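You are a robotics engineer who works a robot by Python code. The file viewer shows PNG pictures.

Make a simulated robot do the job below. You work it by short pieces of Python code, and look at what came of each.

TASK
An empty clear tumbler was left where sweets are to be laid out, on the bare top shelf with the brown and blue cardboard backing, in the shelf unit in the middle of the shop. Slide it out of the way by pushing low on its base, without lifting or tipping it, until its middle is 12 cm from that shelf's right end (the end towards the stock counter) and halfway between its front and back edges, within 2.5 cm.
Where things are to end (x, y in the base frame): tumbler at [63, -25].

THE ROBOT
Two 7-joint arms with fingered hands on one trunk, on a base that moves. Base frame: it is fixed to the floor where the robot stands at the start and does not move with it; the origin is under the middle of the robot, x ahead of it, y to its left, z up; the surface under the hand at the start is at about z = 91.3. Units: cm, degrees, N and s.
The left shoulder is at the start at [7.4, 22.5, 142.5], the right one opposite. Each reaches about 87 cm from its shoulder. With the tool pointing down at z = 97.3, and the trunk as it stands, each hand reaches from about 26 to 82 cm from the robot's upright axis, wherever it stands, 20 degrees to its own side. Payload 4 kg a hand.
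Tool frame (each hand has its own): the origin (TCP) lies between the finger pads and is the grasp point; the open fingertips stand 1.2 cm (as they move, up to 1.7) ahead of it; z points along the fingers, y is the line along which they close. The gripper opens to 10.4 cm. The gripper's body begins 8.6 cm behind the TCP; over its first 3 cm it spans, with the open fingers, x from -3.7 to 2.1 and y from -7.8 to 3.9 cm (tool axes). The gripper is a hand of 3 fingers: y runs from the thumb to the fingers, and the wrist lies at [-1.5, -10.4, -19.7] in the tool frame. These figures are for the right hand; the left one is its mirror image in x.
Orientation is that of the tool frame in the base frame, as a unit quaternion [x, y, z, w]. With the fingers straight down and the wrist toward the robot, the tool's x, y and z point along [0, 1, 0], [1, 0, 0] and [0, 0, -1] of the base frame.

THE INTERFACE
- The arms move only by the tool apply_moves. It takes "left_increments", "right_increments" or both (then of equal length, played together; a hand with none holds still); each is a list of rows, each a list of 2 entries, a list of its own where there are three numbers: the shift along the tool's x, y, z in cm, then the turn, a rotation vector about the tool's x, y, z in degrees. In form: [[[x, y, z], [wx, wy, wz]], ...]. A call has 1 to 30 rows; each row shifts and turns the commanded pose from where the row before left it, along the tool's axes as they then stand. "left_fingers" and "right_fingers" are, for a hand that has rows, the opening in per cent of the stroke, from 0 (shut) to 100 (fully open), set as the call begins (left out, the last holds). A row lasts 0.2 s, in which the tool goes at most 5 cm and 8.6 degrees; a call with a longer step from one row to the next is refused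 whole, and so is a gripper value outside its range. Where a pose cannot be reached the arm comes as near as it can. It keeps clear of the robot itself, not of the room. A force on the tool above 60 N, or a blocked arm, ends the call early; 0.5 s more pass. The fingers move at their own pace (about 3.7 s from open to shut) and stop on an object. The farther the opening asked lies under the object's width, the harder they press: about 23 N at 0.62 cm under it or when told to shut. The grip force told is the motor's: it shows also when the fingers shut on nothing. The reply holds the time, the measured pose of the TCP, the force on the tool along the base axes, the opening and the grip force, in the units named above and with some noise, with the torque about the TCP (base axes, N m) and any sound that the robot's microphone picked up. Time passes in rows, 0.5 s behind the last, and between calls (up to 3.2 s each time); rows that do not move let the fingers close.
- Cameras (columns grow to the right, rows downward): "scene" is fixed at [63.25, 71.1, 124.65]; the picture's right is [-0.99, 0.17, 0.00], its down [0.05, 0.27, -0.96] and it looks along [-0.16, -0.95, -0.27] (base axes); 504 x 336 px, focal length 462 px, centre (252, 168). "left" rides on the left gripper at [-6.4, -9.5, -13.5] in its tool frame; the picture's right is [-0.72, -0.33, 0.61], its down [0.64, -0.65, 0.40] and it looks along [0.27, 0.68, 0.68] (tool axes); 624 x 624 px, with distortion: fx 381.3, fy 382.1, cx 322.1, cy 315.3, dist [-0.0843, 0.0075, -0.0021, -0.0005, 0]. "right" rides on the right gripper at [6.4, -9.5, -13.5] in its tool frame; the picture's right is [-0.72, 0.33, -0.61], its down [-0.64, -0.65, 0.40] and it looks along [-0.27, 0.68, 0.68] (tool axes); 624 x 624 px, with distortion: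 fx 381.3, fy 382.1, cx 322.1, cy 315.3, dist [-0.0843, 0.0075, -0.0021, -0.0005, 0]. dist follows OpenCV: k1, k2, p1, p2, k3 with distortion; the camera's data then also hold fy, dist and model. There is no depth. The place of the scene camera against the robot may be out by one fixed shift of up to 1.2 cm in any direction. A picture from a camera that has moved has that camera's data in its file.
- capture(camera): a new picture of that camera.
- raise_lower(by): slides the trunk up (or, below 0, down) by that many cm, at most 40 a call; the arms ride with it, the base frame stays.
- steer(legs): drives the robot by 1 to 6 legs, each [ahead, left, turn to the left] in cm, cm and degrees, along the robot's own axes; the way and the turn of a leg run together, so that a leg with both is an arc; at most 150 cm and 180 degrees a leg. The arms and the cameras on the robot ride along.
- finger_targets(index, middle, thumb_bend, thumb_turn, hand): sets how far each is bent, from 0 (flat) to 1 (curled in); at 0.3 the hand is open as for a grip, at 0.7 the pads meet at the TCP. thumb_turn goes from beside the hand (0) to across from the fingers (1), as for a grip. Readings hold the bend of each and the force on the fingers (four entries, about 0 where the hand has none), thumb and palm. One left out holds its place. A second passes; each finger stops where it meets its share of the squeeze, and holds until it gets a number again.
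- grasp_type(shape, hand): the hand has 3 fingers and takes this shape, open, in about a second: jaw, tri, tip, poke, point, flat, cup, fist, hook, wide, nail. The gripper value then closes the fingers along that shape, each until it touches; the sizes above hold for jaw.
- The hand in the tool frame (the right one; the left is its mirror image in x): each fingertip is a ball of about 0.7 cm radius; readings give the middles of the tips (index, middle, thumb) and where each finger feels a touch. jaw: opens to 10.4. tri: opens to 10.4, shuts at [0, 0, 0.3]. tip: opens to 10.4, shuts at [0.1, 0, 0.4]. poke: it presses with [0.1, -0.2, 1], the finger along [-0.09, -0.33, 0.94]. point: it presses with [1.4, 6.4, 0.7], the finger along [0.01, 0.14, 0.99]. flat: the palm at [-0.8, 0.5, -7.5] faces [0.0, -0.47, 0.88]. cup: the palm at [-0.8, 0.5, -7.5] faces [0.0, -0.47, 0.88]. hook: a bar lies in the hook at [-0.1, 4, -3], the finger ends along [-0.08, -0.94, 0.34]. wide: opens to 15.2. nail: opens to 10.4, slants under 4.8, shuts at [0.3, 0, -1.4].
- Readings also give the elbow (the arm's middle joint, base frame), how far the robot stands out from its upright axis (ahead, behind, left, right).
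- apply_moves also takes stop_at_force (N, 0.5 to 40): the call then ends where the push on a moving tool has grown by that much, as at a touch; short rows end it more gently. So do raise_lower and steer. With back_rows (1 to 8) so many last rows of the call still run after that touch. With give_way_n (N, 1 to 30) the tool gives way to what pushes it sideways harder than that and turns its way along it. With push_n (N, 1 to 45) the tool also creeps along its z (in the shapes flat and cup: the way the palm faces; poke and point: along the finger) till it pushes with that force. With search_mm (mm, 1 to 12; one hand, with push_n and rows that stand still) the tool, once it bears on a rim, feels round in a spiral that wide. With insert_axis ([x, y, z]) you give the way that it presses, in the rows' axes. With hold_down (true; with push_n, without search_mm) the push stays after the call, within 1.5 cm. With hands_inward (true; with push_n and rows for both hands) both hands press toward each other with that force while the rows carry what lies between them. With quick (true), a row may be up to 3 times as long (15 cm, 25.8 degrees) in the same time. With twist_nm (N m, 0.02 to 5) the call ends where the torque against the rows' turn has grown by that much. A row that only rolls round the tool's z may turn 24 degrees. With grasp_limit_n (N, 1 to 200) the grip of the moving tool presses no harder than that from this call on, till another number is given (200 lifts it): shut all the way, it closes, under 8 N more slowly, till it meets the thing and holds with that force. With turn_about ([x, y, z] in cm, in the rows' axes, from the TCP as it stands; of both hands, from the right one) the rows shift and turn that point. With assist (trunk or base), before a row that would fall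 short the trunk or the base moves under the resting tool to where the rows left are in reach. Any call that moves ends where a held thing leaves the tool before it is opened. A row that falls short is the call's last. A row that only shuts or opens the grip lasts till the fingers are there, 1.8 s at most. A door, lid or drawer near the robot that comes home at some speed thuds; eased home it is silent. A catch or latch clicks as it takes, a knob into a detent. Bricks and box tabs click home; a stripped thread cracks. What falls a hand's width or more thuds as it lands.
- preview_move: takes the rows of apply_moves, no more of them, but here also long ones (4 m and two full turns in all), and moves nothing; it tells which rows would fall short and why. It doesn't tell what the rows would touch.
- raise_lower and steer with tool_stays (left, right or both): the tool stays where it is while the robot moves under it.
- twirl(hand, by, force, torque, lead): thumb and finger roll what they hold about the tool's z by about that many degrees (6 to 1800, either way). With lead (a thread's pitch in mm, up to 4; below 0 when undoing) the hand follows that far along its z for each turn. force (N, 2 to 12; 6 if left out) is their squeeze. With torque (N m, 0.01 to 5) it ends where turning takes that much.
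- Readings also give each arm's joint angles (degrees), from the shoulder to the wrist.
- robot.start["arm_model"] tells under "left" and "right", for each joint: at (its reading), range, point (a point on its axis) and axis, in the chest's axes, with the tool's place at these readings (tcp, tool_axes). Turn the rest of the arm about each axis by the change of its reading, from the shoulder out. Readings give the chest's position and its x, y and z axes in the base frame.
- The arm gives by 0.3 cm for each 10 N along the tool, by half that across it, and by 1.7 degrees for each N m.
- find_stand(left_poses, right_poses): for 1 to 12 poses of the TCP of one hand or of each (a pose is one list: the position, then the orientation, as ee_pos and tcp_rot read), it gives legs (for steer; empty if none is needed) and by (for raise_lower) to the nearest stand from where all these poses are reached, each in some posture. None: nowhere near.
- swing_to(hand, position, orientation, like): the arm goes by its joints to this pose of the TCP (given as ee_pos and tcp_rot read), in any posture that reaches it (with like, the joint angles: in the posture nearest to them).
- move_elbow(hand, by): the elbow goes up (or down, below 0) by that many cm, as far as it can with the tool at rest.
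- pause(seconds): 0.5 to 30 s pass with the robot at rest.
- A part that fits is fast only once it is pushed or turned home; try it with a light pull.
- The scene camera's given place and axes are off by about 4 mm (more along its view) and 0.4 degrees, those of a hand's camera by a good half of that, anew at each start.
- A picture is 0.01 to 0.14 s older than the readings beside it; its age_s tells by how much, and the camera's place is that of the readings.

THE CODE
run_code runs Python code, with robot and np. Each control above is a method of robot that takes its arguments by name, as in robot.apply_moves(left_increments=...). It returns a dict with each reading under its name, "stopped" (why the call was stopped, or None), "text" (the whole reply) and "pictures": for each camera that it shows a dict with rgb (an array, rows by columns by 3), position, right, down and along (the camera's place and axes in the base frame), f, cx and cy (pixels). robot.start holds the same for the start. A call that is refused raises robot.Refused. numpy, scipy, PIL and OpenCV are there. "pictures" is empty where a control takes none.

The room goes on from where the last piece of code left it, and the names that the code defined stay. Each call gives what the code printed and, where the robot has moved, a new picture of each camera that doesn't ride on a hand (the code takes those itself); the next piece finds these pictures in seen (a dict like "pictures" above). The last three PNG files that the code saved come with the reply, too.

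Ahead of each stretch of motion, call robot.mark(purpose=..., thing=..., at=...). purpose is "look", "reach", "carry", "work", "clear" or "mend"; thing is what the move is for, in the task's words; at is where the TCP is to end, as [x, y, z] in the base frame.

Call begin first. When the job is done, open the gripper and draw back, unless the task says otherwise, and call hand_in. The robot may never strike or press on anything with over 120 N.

Request:
begin()

```text
The code runs in /workdir/runs/start0.
clock: 0.0
left_ee_pos: [43.2, 21.3, 118.84]
left_tcp_rot: [0.707, 0.707, -0.001, 0.0]
left_ft_force: [0.2, -0.5, -0.3]
left_moment: [0.01, 0.01, -0.01]
left_width: 10.36
left_finger_force: 0.1
left_shape: jaw
left_bend: [0.3, 0.3, 0.3, 0.97]
left_finger forces: [0.0, 0.1, 0.0, 0.0, 0.0, 0.1]
left_fingertips: [[-0.59, 5.76, 0.25], [1.05, 5.93, 0.46], [0.02, -5.89, 0.22]]
left_joint angles: [10.0, 25.5, -4.6, 144.0, 20.1, -111.8, 26.7]
left_elbow: [15.95, 36.0, 114.28]
right_ee_pos: [53.97, -29.84, 107.88]
right_tcp_rot: [0.708, 0.707, 0.0, 0.0]
right_ft_force: [-0.1, 0.3, 0.3]
right_moment: [-0.01, -0.02, -0.02]
right_width: 10.37
right_finger_force: 0.0
right_shape: jaw
right_bend: [0.3, 0.3, 0.3, 0.97]
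right_finger forces: [0.0, 0.1, 0.0, 0.0, 0.0, 0.0]
right_fingertips: [[0.67, 5.81, 0.31], [-1.05, 5.92, 0.42], [-0.02, -5.87, 0.23]]
right_joint angles: [8.6, 39.7, -7.7, 114.0, 28.9, -77.2, 23.8]
right_elbow: [14.82, -42.34, 118.24]
trunk travel left (down, up): [-84.0, 10.0]
robot x, y, heading: [-0.52, 0.19, -0.2]
stands out: [61.6, 30.5, 42.5, 50.2]
chest position: [0.26, -0.03, 142.26]
chest axes: [[1.0, 0.0, -0.0018], [0.0, 1.0, 0.0004], [0.0018, -0.0004, 1.0]]
at 0 s; pictures: scene
```

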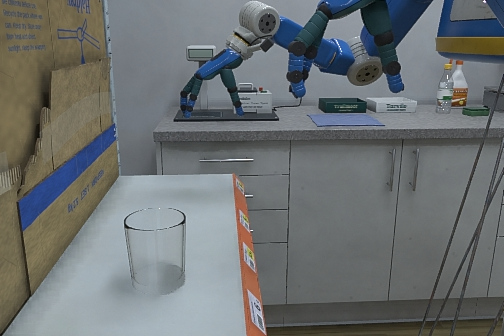

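```python
from PIL import Image
import cv2
print(robot.start.keys())
print(robot.start['arm_model'])
P={}
for c in ['scene','left','right']:
    r=robot.capture(camera=c)
    p=r['pictures'][c]; P[c]=p
    print(c,{k:v for k,v in p.items() if k!='rgb'})
    im=Image.fromarray(p['rgb'])
    if c=='scene': im=im.resize((1512,1008),Image.LANCZOS)
    im.save(f'{c}0.png')
```

```text
dict_keys(['stopped', 'text', 'clock', 'left_ee_pos', 'left_tcp_rot', 'left_ft_force', 'left_moment', 'left_width', 'left_finger_force', 'left_shape', 'left_bend', 'left_finger forces', 'left_fingertips', 'left_joint angles', 'left_elbow', 'right_ee_pos', 'right_tcp_rot', 'right_ft_force', 'right_moment', 'right_width', 'right_finger_force', 'right_shape', 'right_bend', 'right_finger forces', 'right_fingertips', 'right_joint angles', 'right_elbow', 'trunk travel left (down, up)', 'robot x, y, heading', 'stands out', 'chest position', 'chest axes', 'pictures', 'arm_model'])
{'left': {'at': [10.01, 25.47, -4.55, 144.01, 20.09, -111.8, 26.65], 'range': [[-66.0, 170.0], [-23.0, 147.0], [-147.0, 147.0], [2.0, 144.0], [-164.0, 164.0], [-115.0, 115.0], [-172.0, 172.0]], 'point': [[6.74, 15.56, 0.09], [7.1, 22.55, 0.12], [8.77, 26.63, -8.41], [15.61, 35.79, -27.9], [22.78, 31.98, -20.98], [32.3, 22.92, -3.64], [35.62, 22.92, -8.02]], 'axis': [[0.0005, -0.9555, -0.2951], [0.9845, -0.0513, 0.1678], [-0.1735, -0.4252, 0.8883], [-0.0524, -0.8967, -0.4395], [-0.4374, 0.4163, -0.7971], [-0.3575, -0.8939, -0.2706], [-0.6037, 0.0001, 0.7972]], 'slides': [False, False, False, False, False, False, False], 'tcp': [42.79, 21.41, -23.34], 'tool_axes': [[-0.0001, 1.0, -0.0002], [1.0, 0.0001, 0.0024], [0.0024, -0.0002, -1.0]]}, 'right': {'at': [8.6, 39.67, -7.74, 114.05, 28.86, -77.23, 23.82], 'range': [[-66.0, 170.0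], [-23.0, 147.0], [-147.0, 147.0], [2.0, 144.0], [-164.0, 164.0], [-115.0, 115.0], [-172.0, 172.0]], 'point': [[6.74, -15.44, 0.11], [7.05, -22.43, 0.13], [8.39, -28.54, -7.16], [14.48, -42.33, -23.99], [24.72, -39.86, -22.29], [43.1, -31.29, -14.41], [46.42, -31.29, -18.8]], 'axis': [[-0.0005, -0.9552, 0.2959], [-0.9885, -0.0442, -0.1446], [0.1395, -0.6356, -0.7593], [0.0754, -0.7578, 0.6482], [0.8448, 0.3938, 0.3622], [0.3217, -0.9148, 0.2443], [0.6036, -0.0006, -0.7973]], 'slides': [False, False, False, False, False, False, False], 'tcp': [53.59, -29.79, -34.12], 'tool_axes': [[0.0004, 1.0, -0.0005], [1.0, -0.0004, 0.0023], [0.0023, -0.0005, -1.0]]}}
scene {'position': array([ 63.25,  71.1 , 124.65]), 'right': array([-0.9859,  0.1674,  0.    ]), 'down': array([ 0.0456,  0.2683, -0.9623]), 'along': array([-0.1611, -0.9487, -0.2721]), 'f': 461.6, 'cx': 252.0, 'cy': 168.0, 'age_s': 0.028}
left {'position': array([ 33.8,  14.7, 132.3]), 'right': array([-0.3268, -0.719 , -0.6133]), 'down': array([-0.6533,  0.6408, -0.4031]), 'along': array([ 0.6829,  0.269 , -0.6792]), 'f': 381.3, 'cx': 322.1, 'cy': 315.3, 'fy': 382.1, 'dist': array([-0.0843,  0.0075, -0.0021, -0.0005,  0.    ]), 'model': 'radial', 'age_s': 0.035}
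right {'position': array([ 44.5 , -23.31, 121.53]), 'right': array([ 0.3267, -0.7201,  0.6122]), 'down': array([-0.6539, -0.6399, -0.4037]), 'along': array([ 0.6825, -0.2684, -0.6799]), 'f': 381.3, 'cx': 322.1, 'cy': 315.3, 'fy': 382.1, 'dist': array([-0.0843,  0.0075, -0.0021, -0.0005,  0.    ]), 'model': 'radial', 'age_s': 0.05}
at 0 s; pictures: scene0.png, left0.png, right0.png
```

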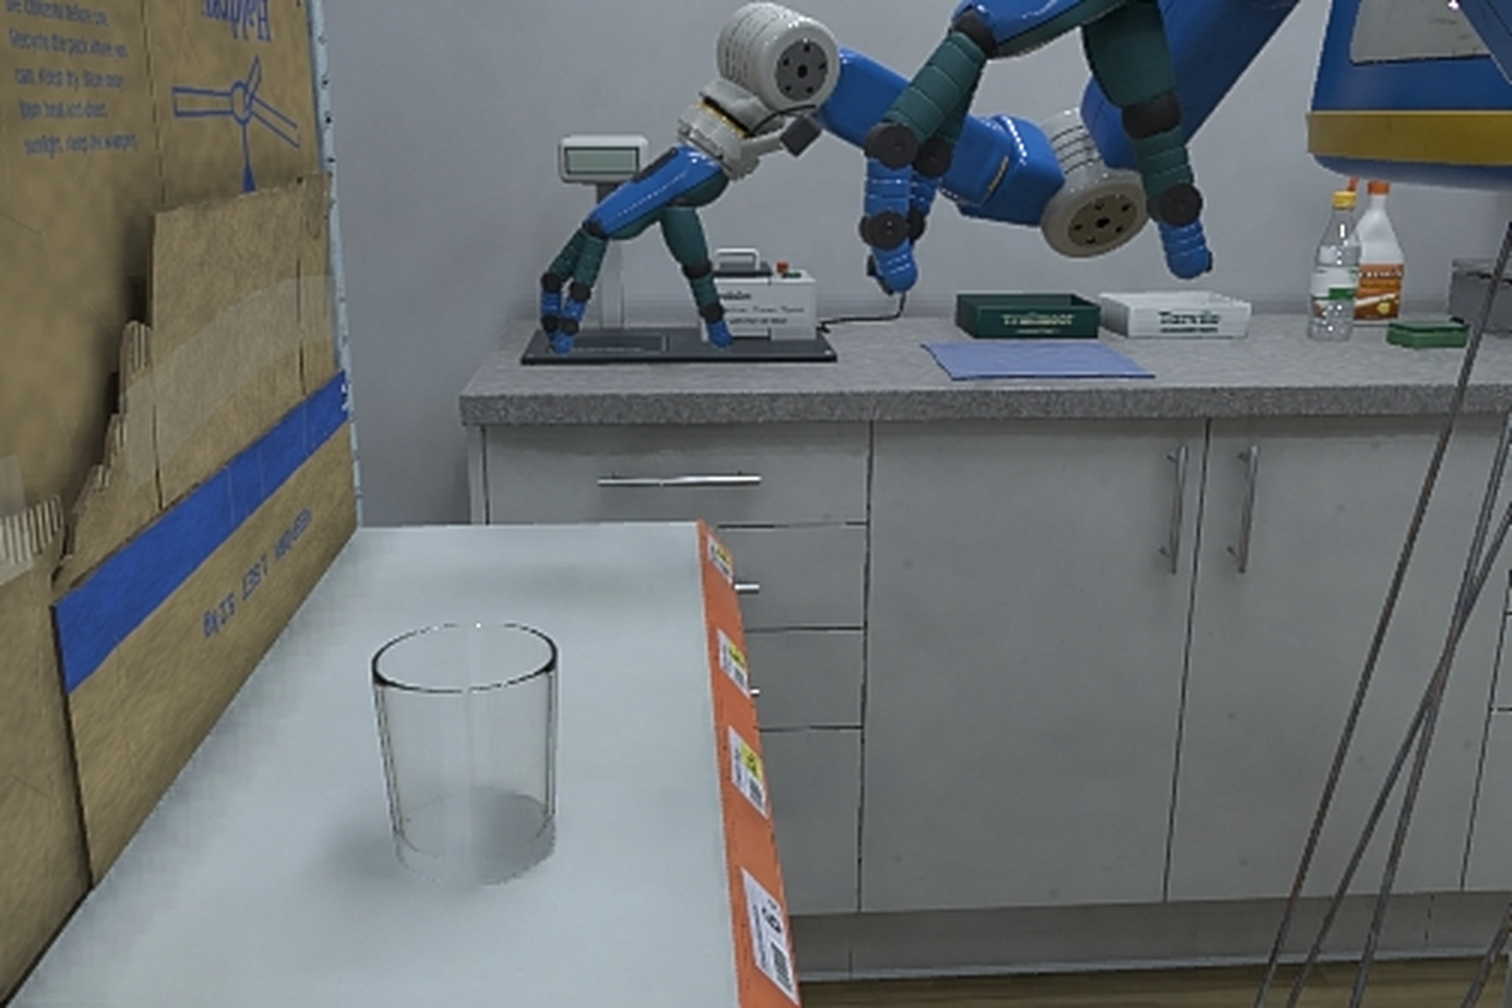

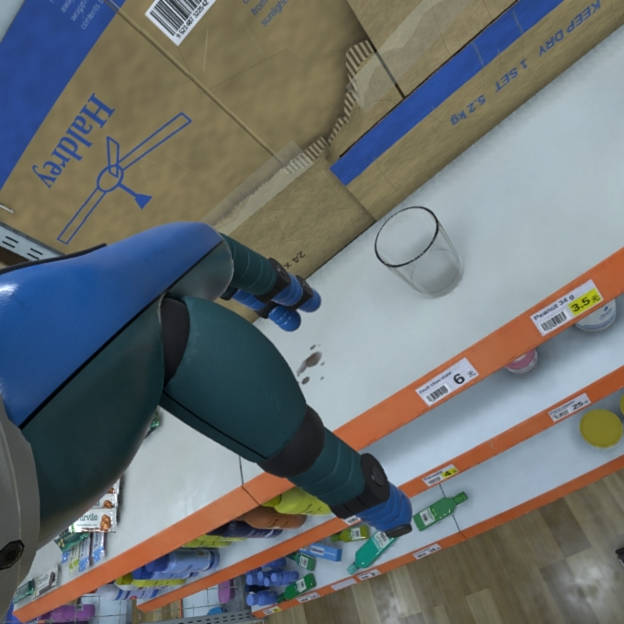

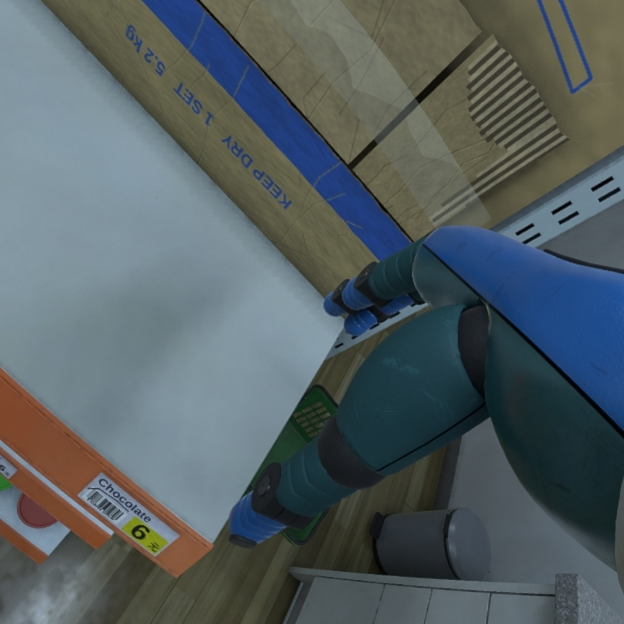

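```python
from scipy.spatial.transform import Rotation as R
def Kof(p): return np.array([[p['f'],0,p['cx']],[0,p.get('fy',p['f']),p['cy']],[0,0,1.]])
def Dof(p): return np.array(p.get('dist',np.zeros(5)),float)
def ray(p,u,v):
    x,y=cv2.undistortPoints(np.array([[[u,v]]],float),Kof(p),Dof(p))[0,0]
    d=x*p['right']+y*p['down']+p['along']; return d/np.linalg.norm(d)
def onz(p,u,v,z=91.3):
    d=ray(p,u,v); return p['position']+d*(z-p['position'][2])/d[2]
def proj(p,X):
    X=np.atleast_2d(X)-p['position']
    C=np.stack([X@p['right'],X@p['down'],X@p['along']],1)
    return cv2.projectPoints(C,np.zeros(3),np.zeros(3),Kof(p),Dof(p))[0][:,0]
def tri(obs):
    A=np.zeros((3,3));b=np.zeros(3)
    for p,u,v in obs:
        d=ray(p,u,v);M=np.eye(3)-np.outer(d,d);A+=M;b+=M@p['position']
    return np.linalg.solve(A,b)
np.set_printoptions(precision=2,suppress=True)
S,L,Rr=P['scene'],P['left'],P['right']
print('scene corners',onz(S,357/3,527/3),onz(S,697/3,521/3),onz(S,707/3,521/3),onz(S,740/3,1005/3),onz(S,30/3,980/3))
print('right corners',onz(Rr,213,546),onz(Rr,341,326),onz(Rr,0,368),onz(Rr,42,0),onz(Rr,300,273))
print('left edges',onz(L,624,245),onz(L,243,485),onz(L,624,25),onz(L,375,222))
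print('corner tri',tri([(S,697/3,521/3),(Rr,213,546)]))
print('tumbler base',onz(S,474/3,838/3),onz(L,436,270))
print('rim',tri([(S,465/3,657/3),(L,407,236.5)]))
def crop(p,box,s,name):
    Image.fromarray(p['rgb']).crop(box).resize(((box[2]-box[0])*s,(box[3]-box[1])*s),Image.BICUBIC).save(name)
crop(S,(105,190,215,310),8,'a.png');crop(L,(360,190,480,310),8,'b.png')
```

```text
scene corners [ 77.57 -43.79  91.3 ] [ 49.33 -40.79  91.3 ] [ 48.49 -40.65  91.3 ] [56.09 25.2  91.3 ] [83.8  18.87 91.3 ]
right corners [ 49.16 -35.69  91.3 ] [ 75.62 -38.04  91.3 ] [ 51.27 -16.62  91.3 ] [82.34 10.64 91.3 ] [ 77.67 -30.33  91.3 ]
left edges [53.41 -2.19 91.3 ] [59.27 54.61 91.3 ] [ 77.79 -27.71  91.3 ] [82.91 15.4  91.3 ]
corner tri [ 49.48 -35.22  92.81]
tumbler base [66.6  10.37 91.3 ] [67.09 13.49 91.3 ]
rim [ 65.98  13.49 101.38]
at 0 s; pictures: a.png, b.png
```

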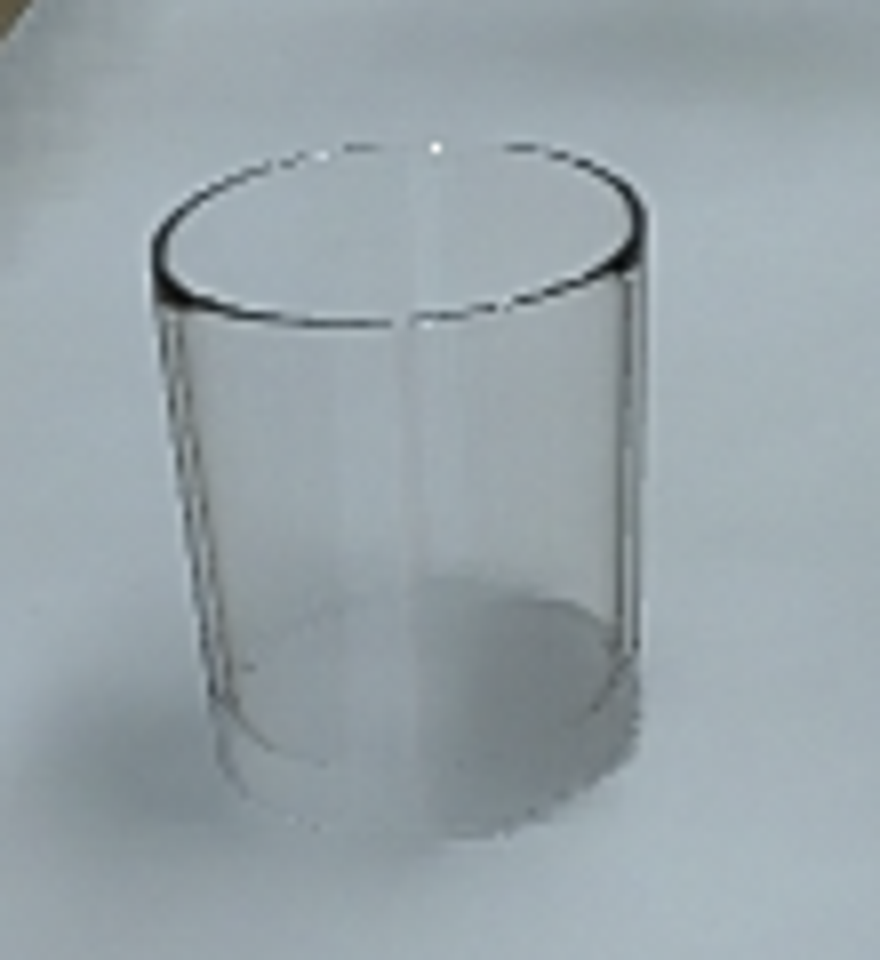

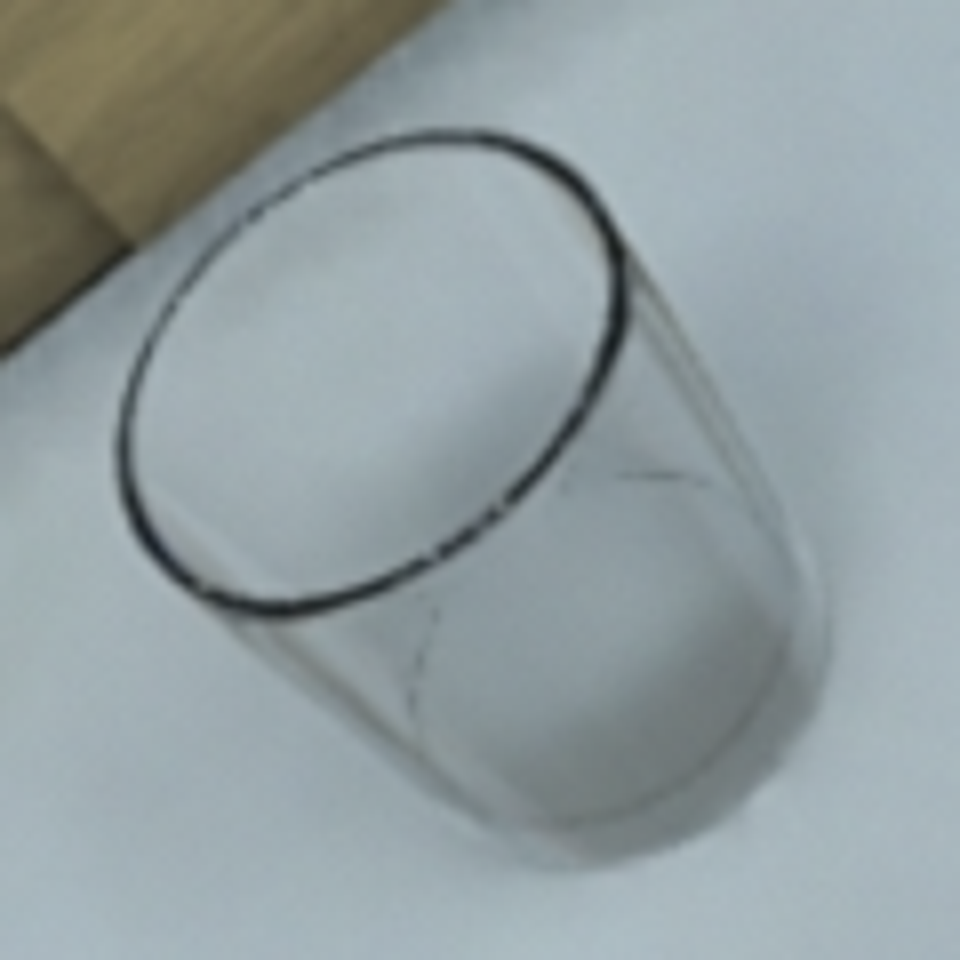

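```python
from scipy.optimize import least_squares
rimL=np.array([[450,128],[550,160],[612,230],[630,300],[590,420],[510,508],[430,566],[290,618],[200,598],[135,530],[114,440],[160,315],[250,212],[350,152]])/8+[360,190]-0.5
baseL=np.array([[832,640],[815,715],[750,795],[670,850],[590,870],[520,850]])/8+[360,190]-0.5
rimS=np.array([[152,260],[190,203],[270,166],[360,146],[520,145],[600,170],[646,220],[625,272],[540,303],[460,320],[340,328],[240,322],[175,303]])/8+[105,190]-0.5
baseS=np.array([[216,745],[240,795],[320,832],[420,842],[500,835],[580,800],[638,740]])/8+[105,190]-0.5
def circ(p,pts,z):
    X=np.array([onz(p,u,v,z)[:2] for u,v in pts])
    s=least_squares(lambda a:np.linalg.norm(X-a[:2],axis=1)-a[2],[*X.mean(0),3.5]);return s.x,np.abs(s.fun).max()
for z in [100,100.5,101,101.5]: print('rim',z,circ(L,rimL,z),circ(S,rimS,z))
for z in [91.3,92,92.5]: print('base',z,circ(L,baseL,z),circ(S,baseS,z))
def top(p,z=91.3,x0=40,x1=95,y0=-45,y1=45,s=12):
    xs=np.arange(x1,x0,-1/s);ys=np.arange(y1,y0,-1/s)
    Y,X=np.meshgrid(ys,xs);W=np.stack([X.ravel(),Y.ravel(),np.full(X.size,z)],1)
    uv=proj(p,W).reshape(*X.shape,2).astype(np.float32)
    D=W-p['position'];c=(D@p['along'])/np.linalg.norm(D,axis=1)
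    im=cv2.remap(p['rgb'],uv[...,0],uv[...,1],cv2.INTER_CUBIC);im[c.reshape(X.shape)<0.55]=0
    for x in range(x0,x1+1,5):
        cv2.line(im,(0,int((x1-x)*s)),(im.shape[1],int((x1-x)*s)),(255,255,0) if x%10==0 else (120,120,0),1);cv2.putText(im,str(x),(2,int((x1-x)*s)-2),0,.45,(255,0,0),1)
    for y in range(y0,y1+1,5):
        cv2.line(im,(int((y1-y)*s),0),(int((y1-y)*s),im.shape[0]),(255,255,0) if y%10==0 else (120,120,0),1);cv2.putText(im,str(y),(int((y1-y)*s)+2,12),0,.45,(255,0,0),1)
    return im
Image.fromarray(top(L)).save('a.png');Image.fromarray(top(Rr)).save('b.png');Image.fromarray(top(S,92.5)).save('c.png')
```

```text
rim 100 (array([67.11, 13.73,  4.14]), np.float64(0.1359195958132977)) (array([66.62,  8.67,  4.4 ]), np.float64(0.225702973651579))
rim 100.5 (array([66.59, 13.74,  4.07]), np.float64(0.13381557721711124)) (array([66.55,  9.94,  4.31]), np.float64(0.22112481988213073))
rim 101 (array([66.08, 13.76,  4.01]), np.float64(0.13171155873148344)) (array([66.48, 11.2 ,  4.22]), np.float64(0.21654666618341079))
rim 101.5 (array([65.56, 13.77,  3.95]), np.float64(0.12960754028017263)) (array([66.41, 12.47,  4.13]), np.float64(0.21196851268475303))
base 91.3 (array([66.27, 13.67,  3.38]), np.float64(0.07266312931883467)) (array([66.45, 10.83,  3.73]), np.float64(0.15494663305266876))
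base 92 (array([65.71, 13.69,  3.33]), np.float64(0.07142253927504427)) (array([66.38, 12.1 ,  3.65]), np.float64(0.15169437997088187))
base 92.5 (array([65.32, 13.7 ,  3.28]), np.float64(0.07053640357913471)) (array([66.33, 13.  ,  3.6 ]), np.float64(0.149371341869021))
at 0 s; pictures: a.png, b.png, c.png
```

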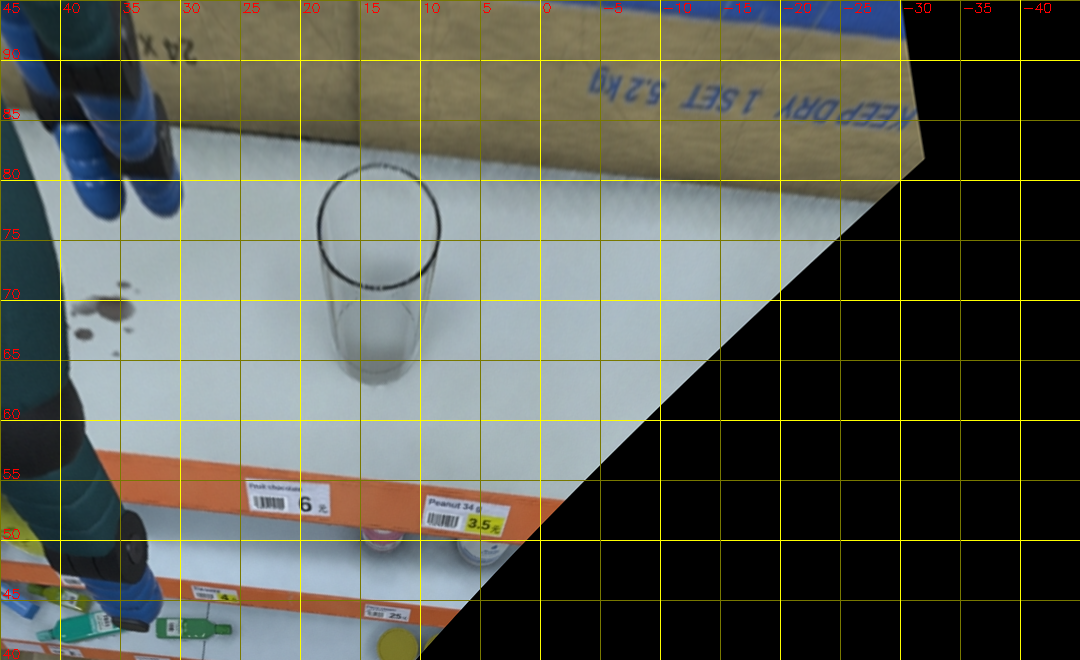

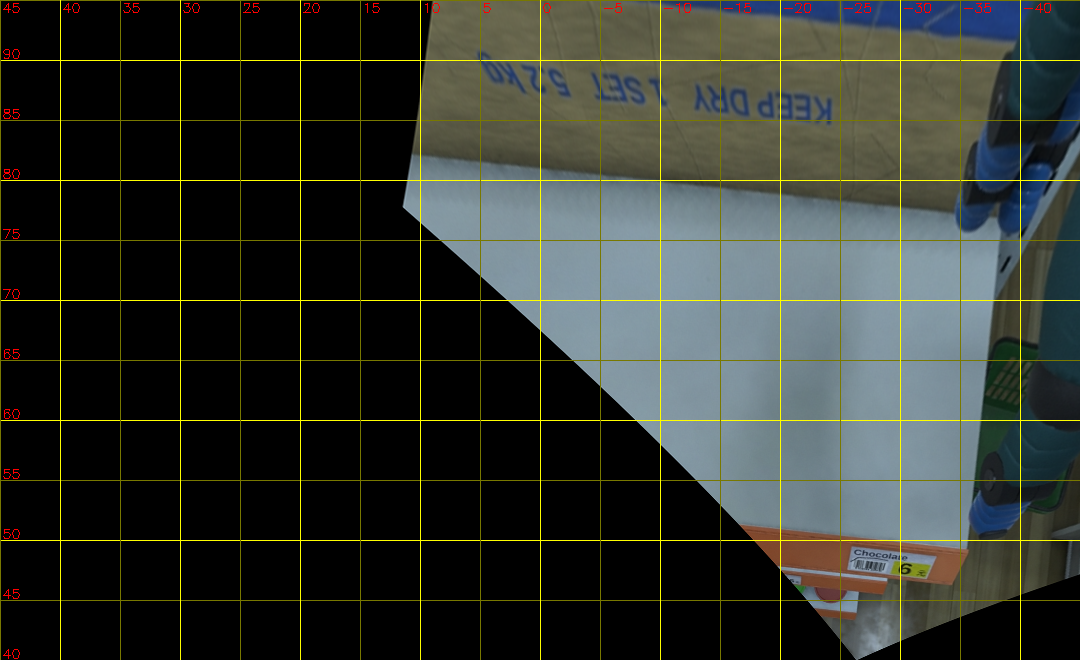

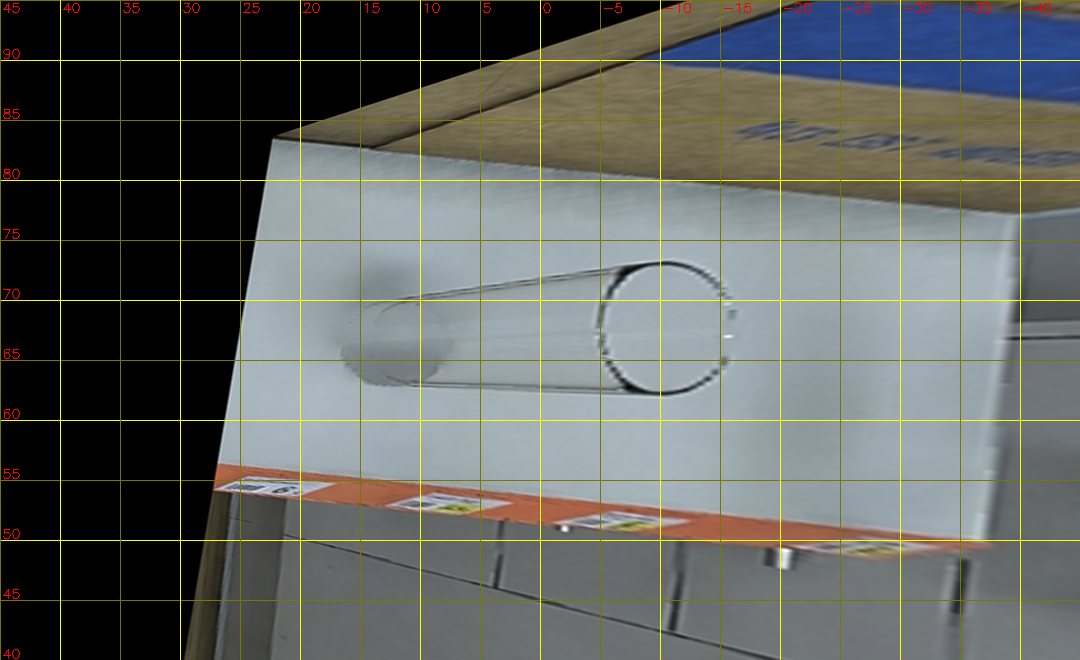

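```python
T0=np.array([66.3,13.7]);G=np.array([63.4,-25.0])
dirp=(G-T0)/np.linalg.norm(G-T0);print(dirp)
R0=R.from_matrix(np.array([[0,1,0],[1,0,0],[0,0,-1.]]).T)
def ori(th,yaw): return R.from_euler('z',yaw,degrees=True)*R.from_euler('x',-th,degrees=True)*R0
Rp=ori(40,4);print(Rp.as_matrix().T)
tips=np.array([[-0.6,1.75,0.5],[1.1,1.75,0.5],[0,-1.85,0.4]])
print(Rp.apply(tips))
def rows_from(p,Rc,poses):
    rows=[]
    for q,Rq in poses:
        rows.append([Rc.inv().apply(q-p).tolist(),(Rc.inv()*Rq).as_rotvec(degrees=True).tolist()]);p,Rc=q,Rq
    return rows
st=robot.start
p=np.array(st['left_ee_pos']);Rc=R.from_quat(st['left_tcp_rot'])
A=np.r_[T0-dirp*7,93.7];B=np.r_[G-dirp*4.3,93.7]
poses=[(A+(B-A)*t,Rp) for t in np.linspace(0,1,9)]
print(robot.preview_move(left_increments=rows_from(p,Rc,poses))['text'])
print(robot.find_stand(left_poses=[[*q,*Rq.as_quat()] for q,Rq in poses])['text'])
up=np.array([0,0,10])
print(robot.preview_move(left_increments=rows_from(p,Rc,[(q+up,Rq) for q,Rq in poses]))['text'])
print(robot.preview_move(right_increments=[[[0,0,-10],[0,0,0]]])['text'])
```

```text
[-0.07 -1.  ]
[[-0.05  0.76 -0.64]
 [ 1.    0.07  0.  ]
 [ 0.04 -0.64 -0.77]]
[[ 1.8  -0.66  0.  ]
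 [ 1.71  0.64 -1.09]
 [-1.83 -0.39 -0.31]]
every row is in reach
left fingertips at the last pose, as now bent (base frame): [[69.5, -20.8, 93.9], [69.5, -19.6, 92.7], [57.8, -21.1, 93.6]]
legs: [[7.5, -7.5, 0.0]]
by: -10.0
every row is in reach
left fingertips at the last pose, as now bent (base frame): [[69.4, -20.9, 103.9], [69.5, -19.6, 102.7], [57.7, -21.2, 103.6]]
every row is in reach
right fingertips at the last pose, as now bent (base frame): [[59.7, -29.2, 117.8], [59.8, -30.9, 117.7], [48.0, -29.8, 117.9]]
at 0 s; pictures: scene
```

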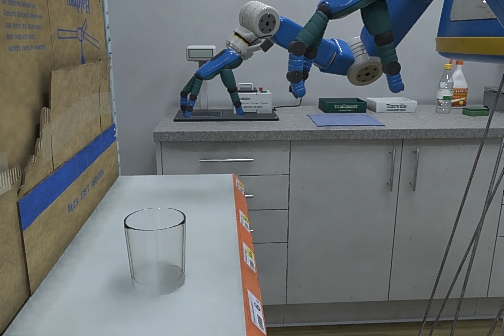

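```python
sh=np.array([7.4,22.5,142.4])
for th,yaw in [(40,4),(35,4),(35,8),(40,8)]:
    Rq=ori(th,yaw)
    print(th,yaw,np.linalg.norm(B+Rq.apply([1.5,-10.4,-19.7])-sh))
    ps=[(A,Rq),((A+B)/2,Rq)]+[(B+np.r_[dirp,0]*k,Rq) for k in range(0,9)]
    print(robot.preview_move(left_increments=rows_from(p,Rc,ps))['text'])
m=st['arm_model']['left'];pt=np.array(m['point']);print(np.linalg.norm(pt[3]-pt[1]),np.linalg.norm(pt[5]-pt[3]))
```

```text
40 4 64.25231984143055
left hand would fall short: row 4, 5, 6, 7, 8, 9, 10, 11 (row 4: the arm would meet the robot's body; short by 0.4 cm and 0.0 degrees; the last pose is in reach with the trunk moved by -20.0 cm; with assist the robot looks for a place from which the rows are in reach)
left fingertips at the last pose, as now bent (base frame): [[68.9, -28.9, 93.9], [68.9, -27.6, 92.7], [57.2, -29.2, 93.6]]
35 4 64.32041178940231
left hand would fall short: row 4, 5, 6, 7, 8, 9, 10, 11 (row 4: the arm would meet the robot's body; short by 0.4 cm and 0.0 degrees; the last pose is in reach with the trunk moved by -20.0 cm; with assist the robot looks for a place from which the rows are in reach)
left fingertips at the last pose, as now bent (base frame): [[68.9, -28.8, 93.8], [68.9, -27.5, 92.8], [57.2, -29.1, 93.5]]
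35 8 64.17159184945186
left hand would fall short: row 4, 5, 6, 7, 8, 9, 10, 11 (row 4: the arm would meet the robot's body; short by 0.6 cm and 0.0 degrees; the last pose is in reach with the trunk moved by -20.0 cm; with assist the robot looks for a place from which the rows are in reach)
left fingertips at the last pose, as now bent (base frame): [[68.9, -28.4, 93.8], [68.8, -27.1, 92.8], [57.2, -29.5, 93.6]]
40 8 64.03131700965632
left hand would fall short: row 4, 5, 6, 7, 8, 9, 10, 11 (row 4: the arm would meet the robot's body; short by 0.8 cm and 0.0 degrees; the last pose is in reach with the trunk moved by -20.0 cm; with assist the robot looks for a place from which the rows are in reach)
left fingertips at the last pose, as now bent (base frame): [[68.9, -28.4, 93.9], [68.8, -27.2, 92.7], [57.2, -29.6, 93.5]]
32.13779861782695 32.13628167663458
at 0 s; pictures: scene
```

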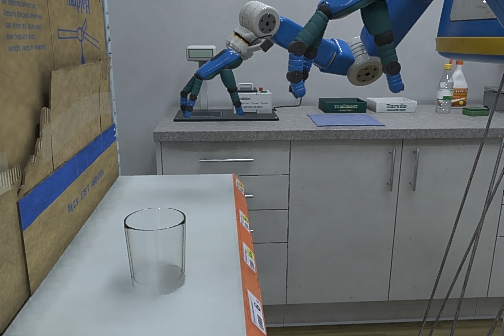

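```python
pr=np.array(st['right_ee_pos']);Rrc=R.from_quat(st['right_tcp_rot'])
for off,roff in [([0,0,10],[0,0,10]),([0,0,10],[-10,-15,20]),([0,0,14],[0,0,14]),([0,12,0],[0,0,0]),([0,15,0],[0,0,0]),([0,20,0],[0,0,0]),([-4,15,0],[0,0,0])]:
    off=np.array(off)
    ps=[(A+off,Rp),((A+B)/2+off,Rp)]+[(B+off+np.r_[dirp,0]*k,Rp) for k in range(0,9)]
    print(off,roff,np.linalg.norm(A+off+Rp.apply([1.5,-10.4,-19.7])-sh),np.linalg.norm(B+off+Rp.apply([1.5,-10.4,-19.7])-sh))
    print(robot.preview_move(left_increments=rows_from(p,Rc,ps),right_increments=rows_from(pr,Rrc,[(pr+roff,Rrc)]*len(ps)))['text'].split('\n')[0])
```

```text
[ 0  0 10] [0, 0, 10] 55.15601489400734 59.47182935898115
every row is in reach
[ 0  0 10] [-10, -15, 20] 55.15601489400734 59.47182935898115
every row is in reach
[ 0  0 14] [0, 0, 14] 53.4939354684928 57.933700384345244
every row is in reach
[ 0 12  0] [0, 0, 0] 63.617979112980734 59.56963109054403
every row is in reach
[ 0 15  0] [0, 0, 0] 64.77381460785018 58.72466291157417
every row is in reach
[ 0 20  0] [0, 0, 0] 66.95505990020197 57.63674618188924
left hand would fall short: row 1 (row 1: the arm is stretched; short by 1.8 cm and 2.0 degrees; another posture of the arm reaches the last pose; with assist the robot looks for a place from which the rows are in reach)
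[-4 15  0] [0, 0, 0] 61.8624889542785 55.720019688243994
every row is in reach
at 0 s; pictures: scene
```

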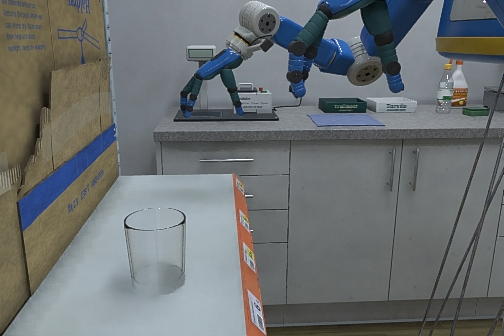

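```python
PRE=np.r_[T0-dirp*7,94.4]
robot.mark(purpose='reach',thing='tumbler',at=PRE.tolist())
r=robot.raise_lower(by=-10,tool_stays='right');print(r['text'])
from scipy.spatial.transform import Slerp
p=np.array(r['left_ee_pos']);Rc=R.from_quat(r['left_tcp_rot'])
def bez(cp,t):
    cp=[np.array(c,float) for c in cp]
    while len(cp)>1: cp=[a*(1-t)+b*t for a,b in zip(cp,cp[1:])]
    return cp[0]
N=16;ts=np.arange(1,N+1)/N;ss=ts*ts*(3-2*ts)
sl=Slerp([0,1],R.concatenate([Rc,Rp]))
poses=[(bez([p,[54,24,106],[66.8,26,98],PRE],s),sl(min(1,s*1.15))) for s in ss]
rows=rows_from(p,Rc,poses)
print(np.array([q for q,_ in poses]));print(np.linalg.norm(np.array(rows),axis=2).max(0))
print(robot.preview_move(left_increments=rows)['text'])
```

```text
clock: 2.2
left_ee_pos: [43.09, 21.37, 108.84]
left_tcp_rot: [0.707, 0.707, -0.001, -0.001]
left_ft_force: [-1.0, 1.0, 0.1]
left_moment: [0.0, 0.01, 0.01]
left_width: 10.36
left_finger_force: 0.1
left_shape: jaw
left_bend: [0.3, 0.3, 0.3, 0.97]
left_finger forces: [0.0, 0.0, 0.0, 0.0, 0.0, 0.1]
left_fingertips: [[-0.59, 5.76, 0.25], [1.05, 5.93, 0.46], [0.02, -5.89, 0.22]]
left_joint angles: [10.1, 25.4, -4.6, 144.0, 20.1, -112.0, 26.7]
left_elbow: [16.04, 35.67, 104.77]
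right_ee_pos: [54.05, -29.94, 108.04]
right_tcp_rot: [0.708, 0.707, 0.0, 0.0]
right_ft_force: [0.1, 0.4, 0.6]
right_moment: [0.0, -0.01, -0.01]
right_width: 10.39
right_finger_force: 0.0
right_shape: jaw
right_bend: [0.3, 0.3, 0.3, 0.97]
right_finger forces: [0.1, 0.0, 0.1, 0.0, 0.0, 0.1]
right_fingertips: [[0.67, 5.81, 0.31], [-1.05, 5.92, 0.42], [-0.02, -5.87, 0.23]]
right_joint angles: [17.0, 43.8, -2.2, 120.1, 37.0, -91.6, 26.2]
right_elbow: [19.07, -44.05, 111.52]
trunk travel left (down, up): [-74.0, 20.0]
robot x, y, heading: [-0.52, 0.19, -0.2]
stands out: [61.6, 30.5, 42.4, 51.9]
chest position: [0.2, -0.08, 132.32]
chest axes: [[1.0, 0.0, -0.0019], [0.0, 1.0, 0.0005], [0.0019, -0.0005, 1.0]]
[[ 43.46  21.46 108.74]
 [ 44.51  21.71 108.45]
 [ 46.15  22.08 107.93]
 [ 48.29  22.53 107.17]
 [ 50.8   23.01 106.15]
 [ 53.55  23.47 104.9 ]
 [ 56.35  23.82 103.46]
 [ 59.04  24.01 101.91]
 [ 61.44  23.99 100.33]
 [ 63.43  23.74  98.84]
 [ 64.93  23.28  97.5 ]
 [ 65.93  22.66  96.37]
 [ 66.5   21.97  95.5 ]
 [ 66.75  21.33  94.89]
 [ 66.82  20.86  94.52]
 [ 66.82  20.68  94.4 ]]
[3.17 4.31]
every row is in reach
left fingertips at the last pose, as now bent (base frame): [[72.7, 20.4, 94.7], [72.7, 21.7, 93.6], [61.0, 20.1, 94.4]]
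at 2 s; pictures: scene
```

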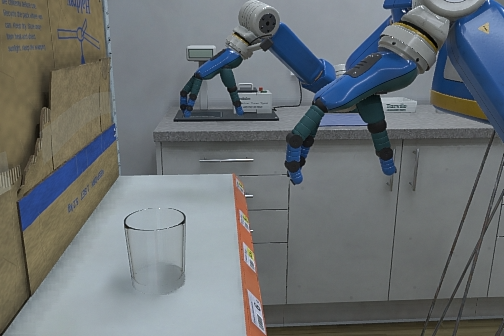

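```python
L1=robot.capture(camera='left')['pictures']['left']
R1=robot.capture(camera='right')['pictures']['right']
r=robot.apply_moves(left_increments=rows,left_fingers=18);print(r['text'])
L2=robot.capture(camera='left')['pictures']['left'];S2=robot.capture(camera='scene')['pictures']['scene']
crop(L2,(0,0,624,624),2,'a.png');crop(S2,(60,130,300,336),5,'b.png')
def overlay(p,c,s=2,z0=91.3,h=9.5):
    im=cv2.resize(p['rgb'],None,fx=s,fy=s,interpolation=cv2.INTER_CUBIC)
    a=np.linspace(0,2*np.pi,40)
    for z,rad in [(z0,3.38),(z0+h,4.03)]:
        for u,v in proj(p,np.stack([c[0]+rad*np.cos(a),c[1]+rad*np.sin(a),a*0+z],1)):
            cv2.circle(im,(int((u+.5)*s),int((v+.5)*s)),2,(255,0,0),-1)
    return Image.fromarray(im)
overlay(L2,T0).save('a.png');overlay(L1,T0).save('c.png')
```

```text
clock: 6.4
left_ee_pos: [66.97, 20.63, 94.56]
left_tcp_rot: [0.641, 0.687, -0.233, 0.25]
left_ft_force: [0.1, -0.4, -0.1]
left_moment: [0.01, -0.01, 0.01]
left_width: 1.8
left_finger_force: 0.0
left_shape: jaw
left_bend: [0.63, 0.63, 0.63, 1.0]
left_finger forces: [0.0, 0.0, 0.0, 0.0, 0.1, 0.0]
left_fingertips: [[-0.58, 1.56, 0.46], [1.13, 1.67, 0.38], [0.06, -1.74, 0.24]]
left_joint angles: [24.2, 13.0, 12.0, 75.8, 46.2, -64.2, 5.2]
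left_elbow: [23.43, 29.32, 105.51]
right_ee_pos: [54.0, -29.87, 107.89]
right_tcp_rot: [0.708, 0.707, 0.0, 0.0]
right_ft_force: [0.0, 0.6, 0.1]
right_moment: [-0.02, 0.01, 0.03]
right_width: 10.39
right_finger_force: 0.1
right_shape: jaw
right_bend: [0.3, 0.3, 0.3, 0.97]
right_finger forces: [0.0, 0.1, 0.1, 0.0, 0.0, 0.0]
right_fingertips: [[0.67, 5.81, 0.31], [-1.05, 5.92, 0.42], [-0.02, -5.87, 0.23]]
right_joint angles: [16.9, 43.8, -2.2, 120.2, 37.0, -91.6, 26.2]
right_elbow: [18.8, -43.87, 111.43]
left joints allow a turn about the tool's z of: [60.0, -120.0]
trunk travel left (down, up): [-74.0, 20.0]
robot x, y, heading: [-0.52, 0.19, -0.2]
stands out: [72.3, 30.4, 39.8, 51.9]
chest position: [0.28, -0.05, 132.36]
chest axes: [[1.0, 0.0, -0.0024], [0.0, 1.0, 0.0005], [0.0024, -0.0005, 1.0]]
at 6 s; pictures: scene, b.png, a.png, c.png
```

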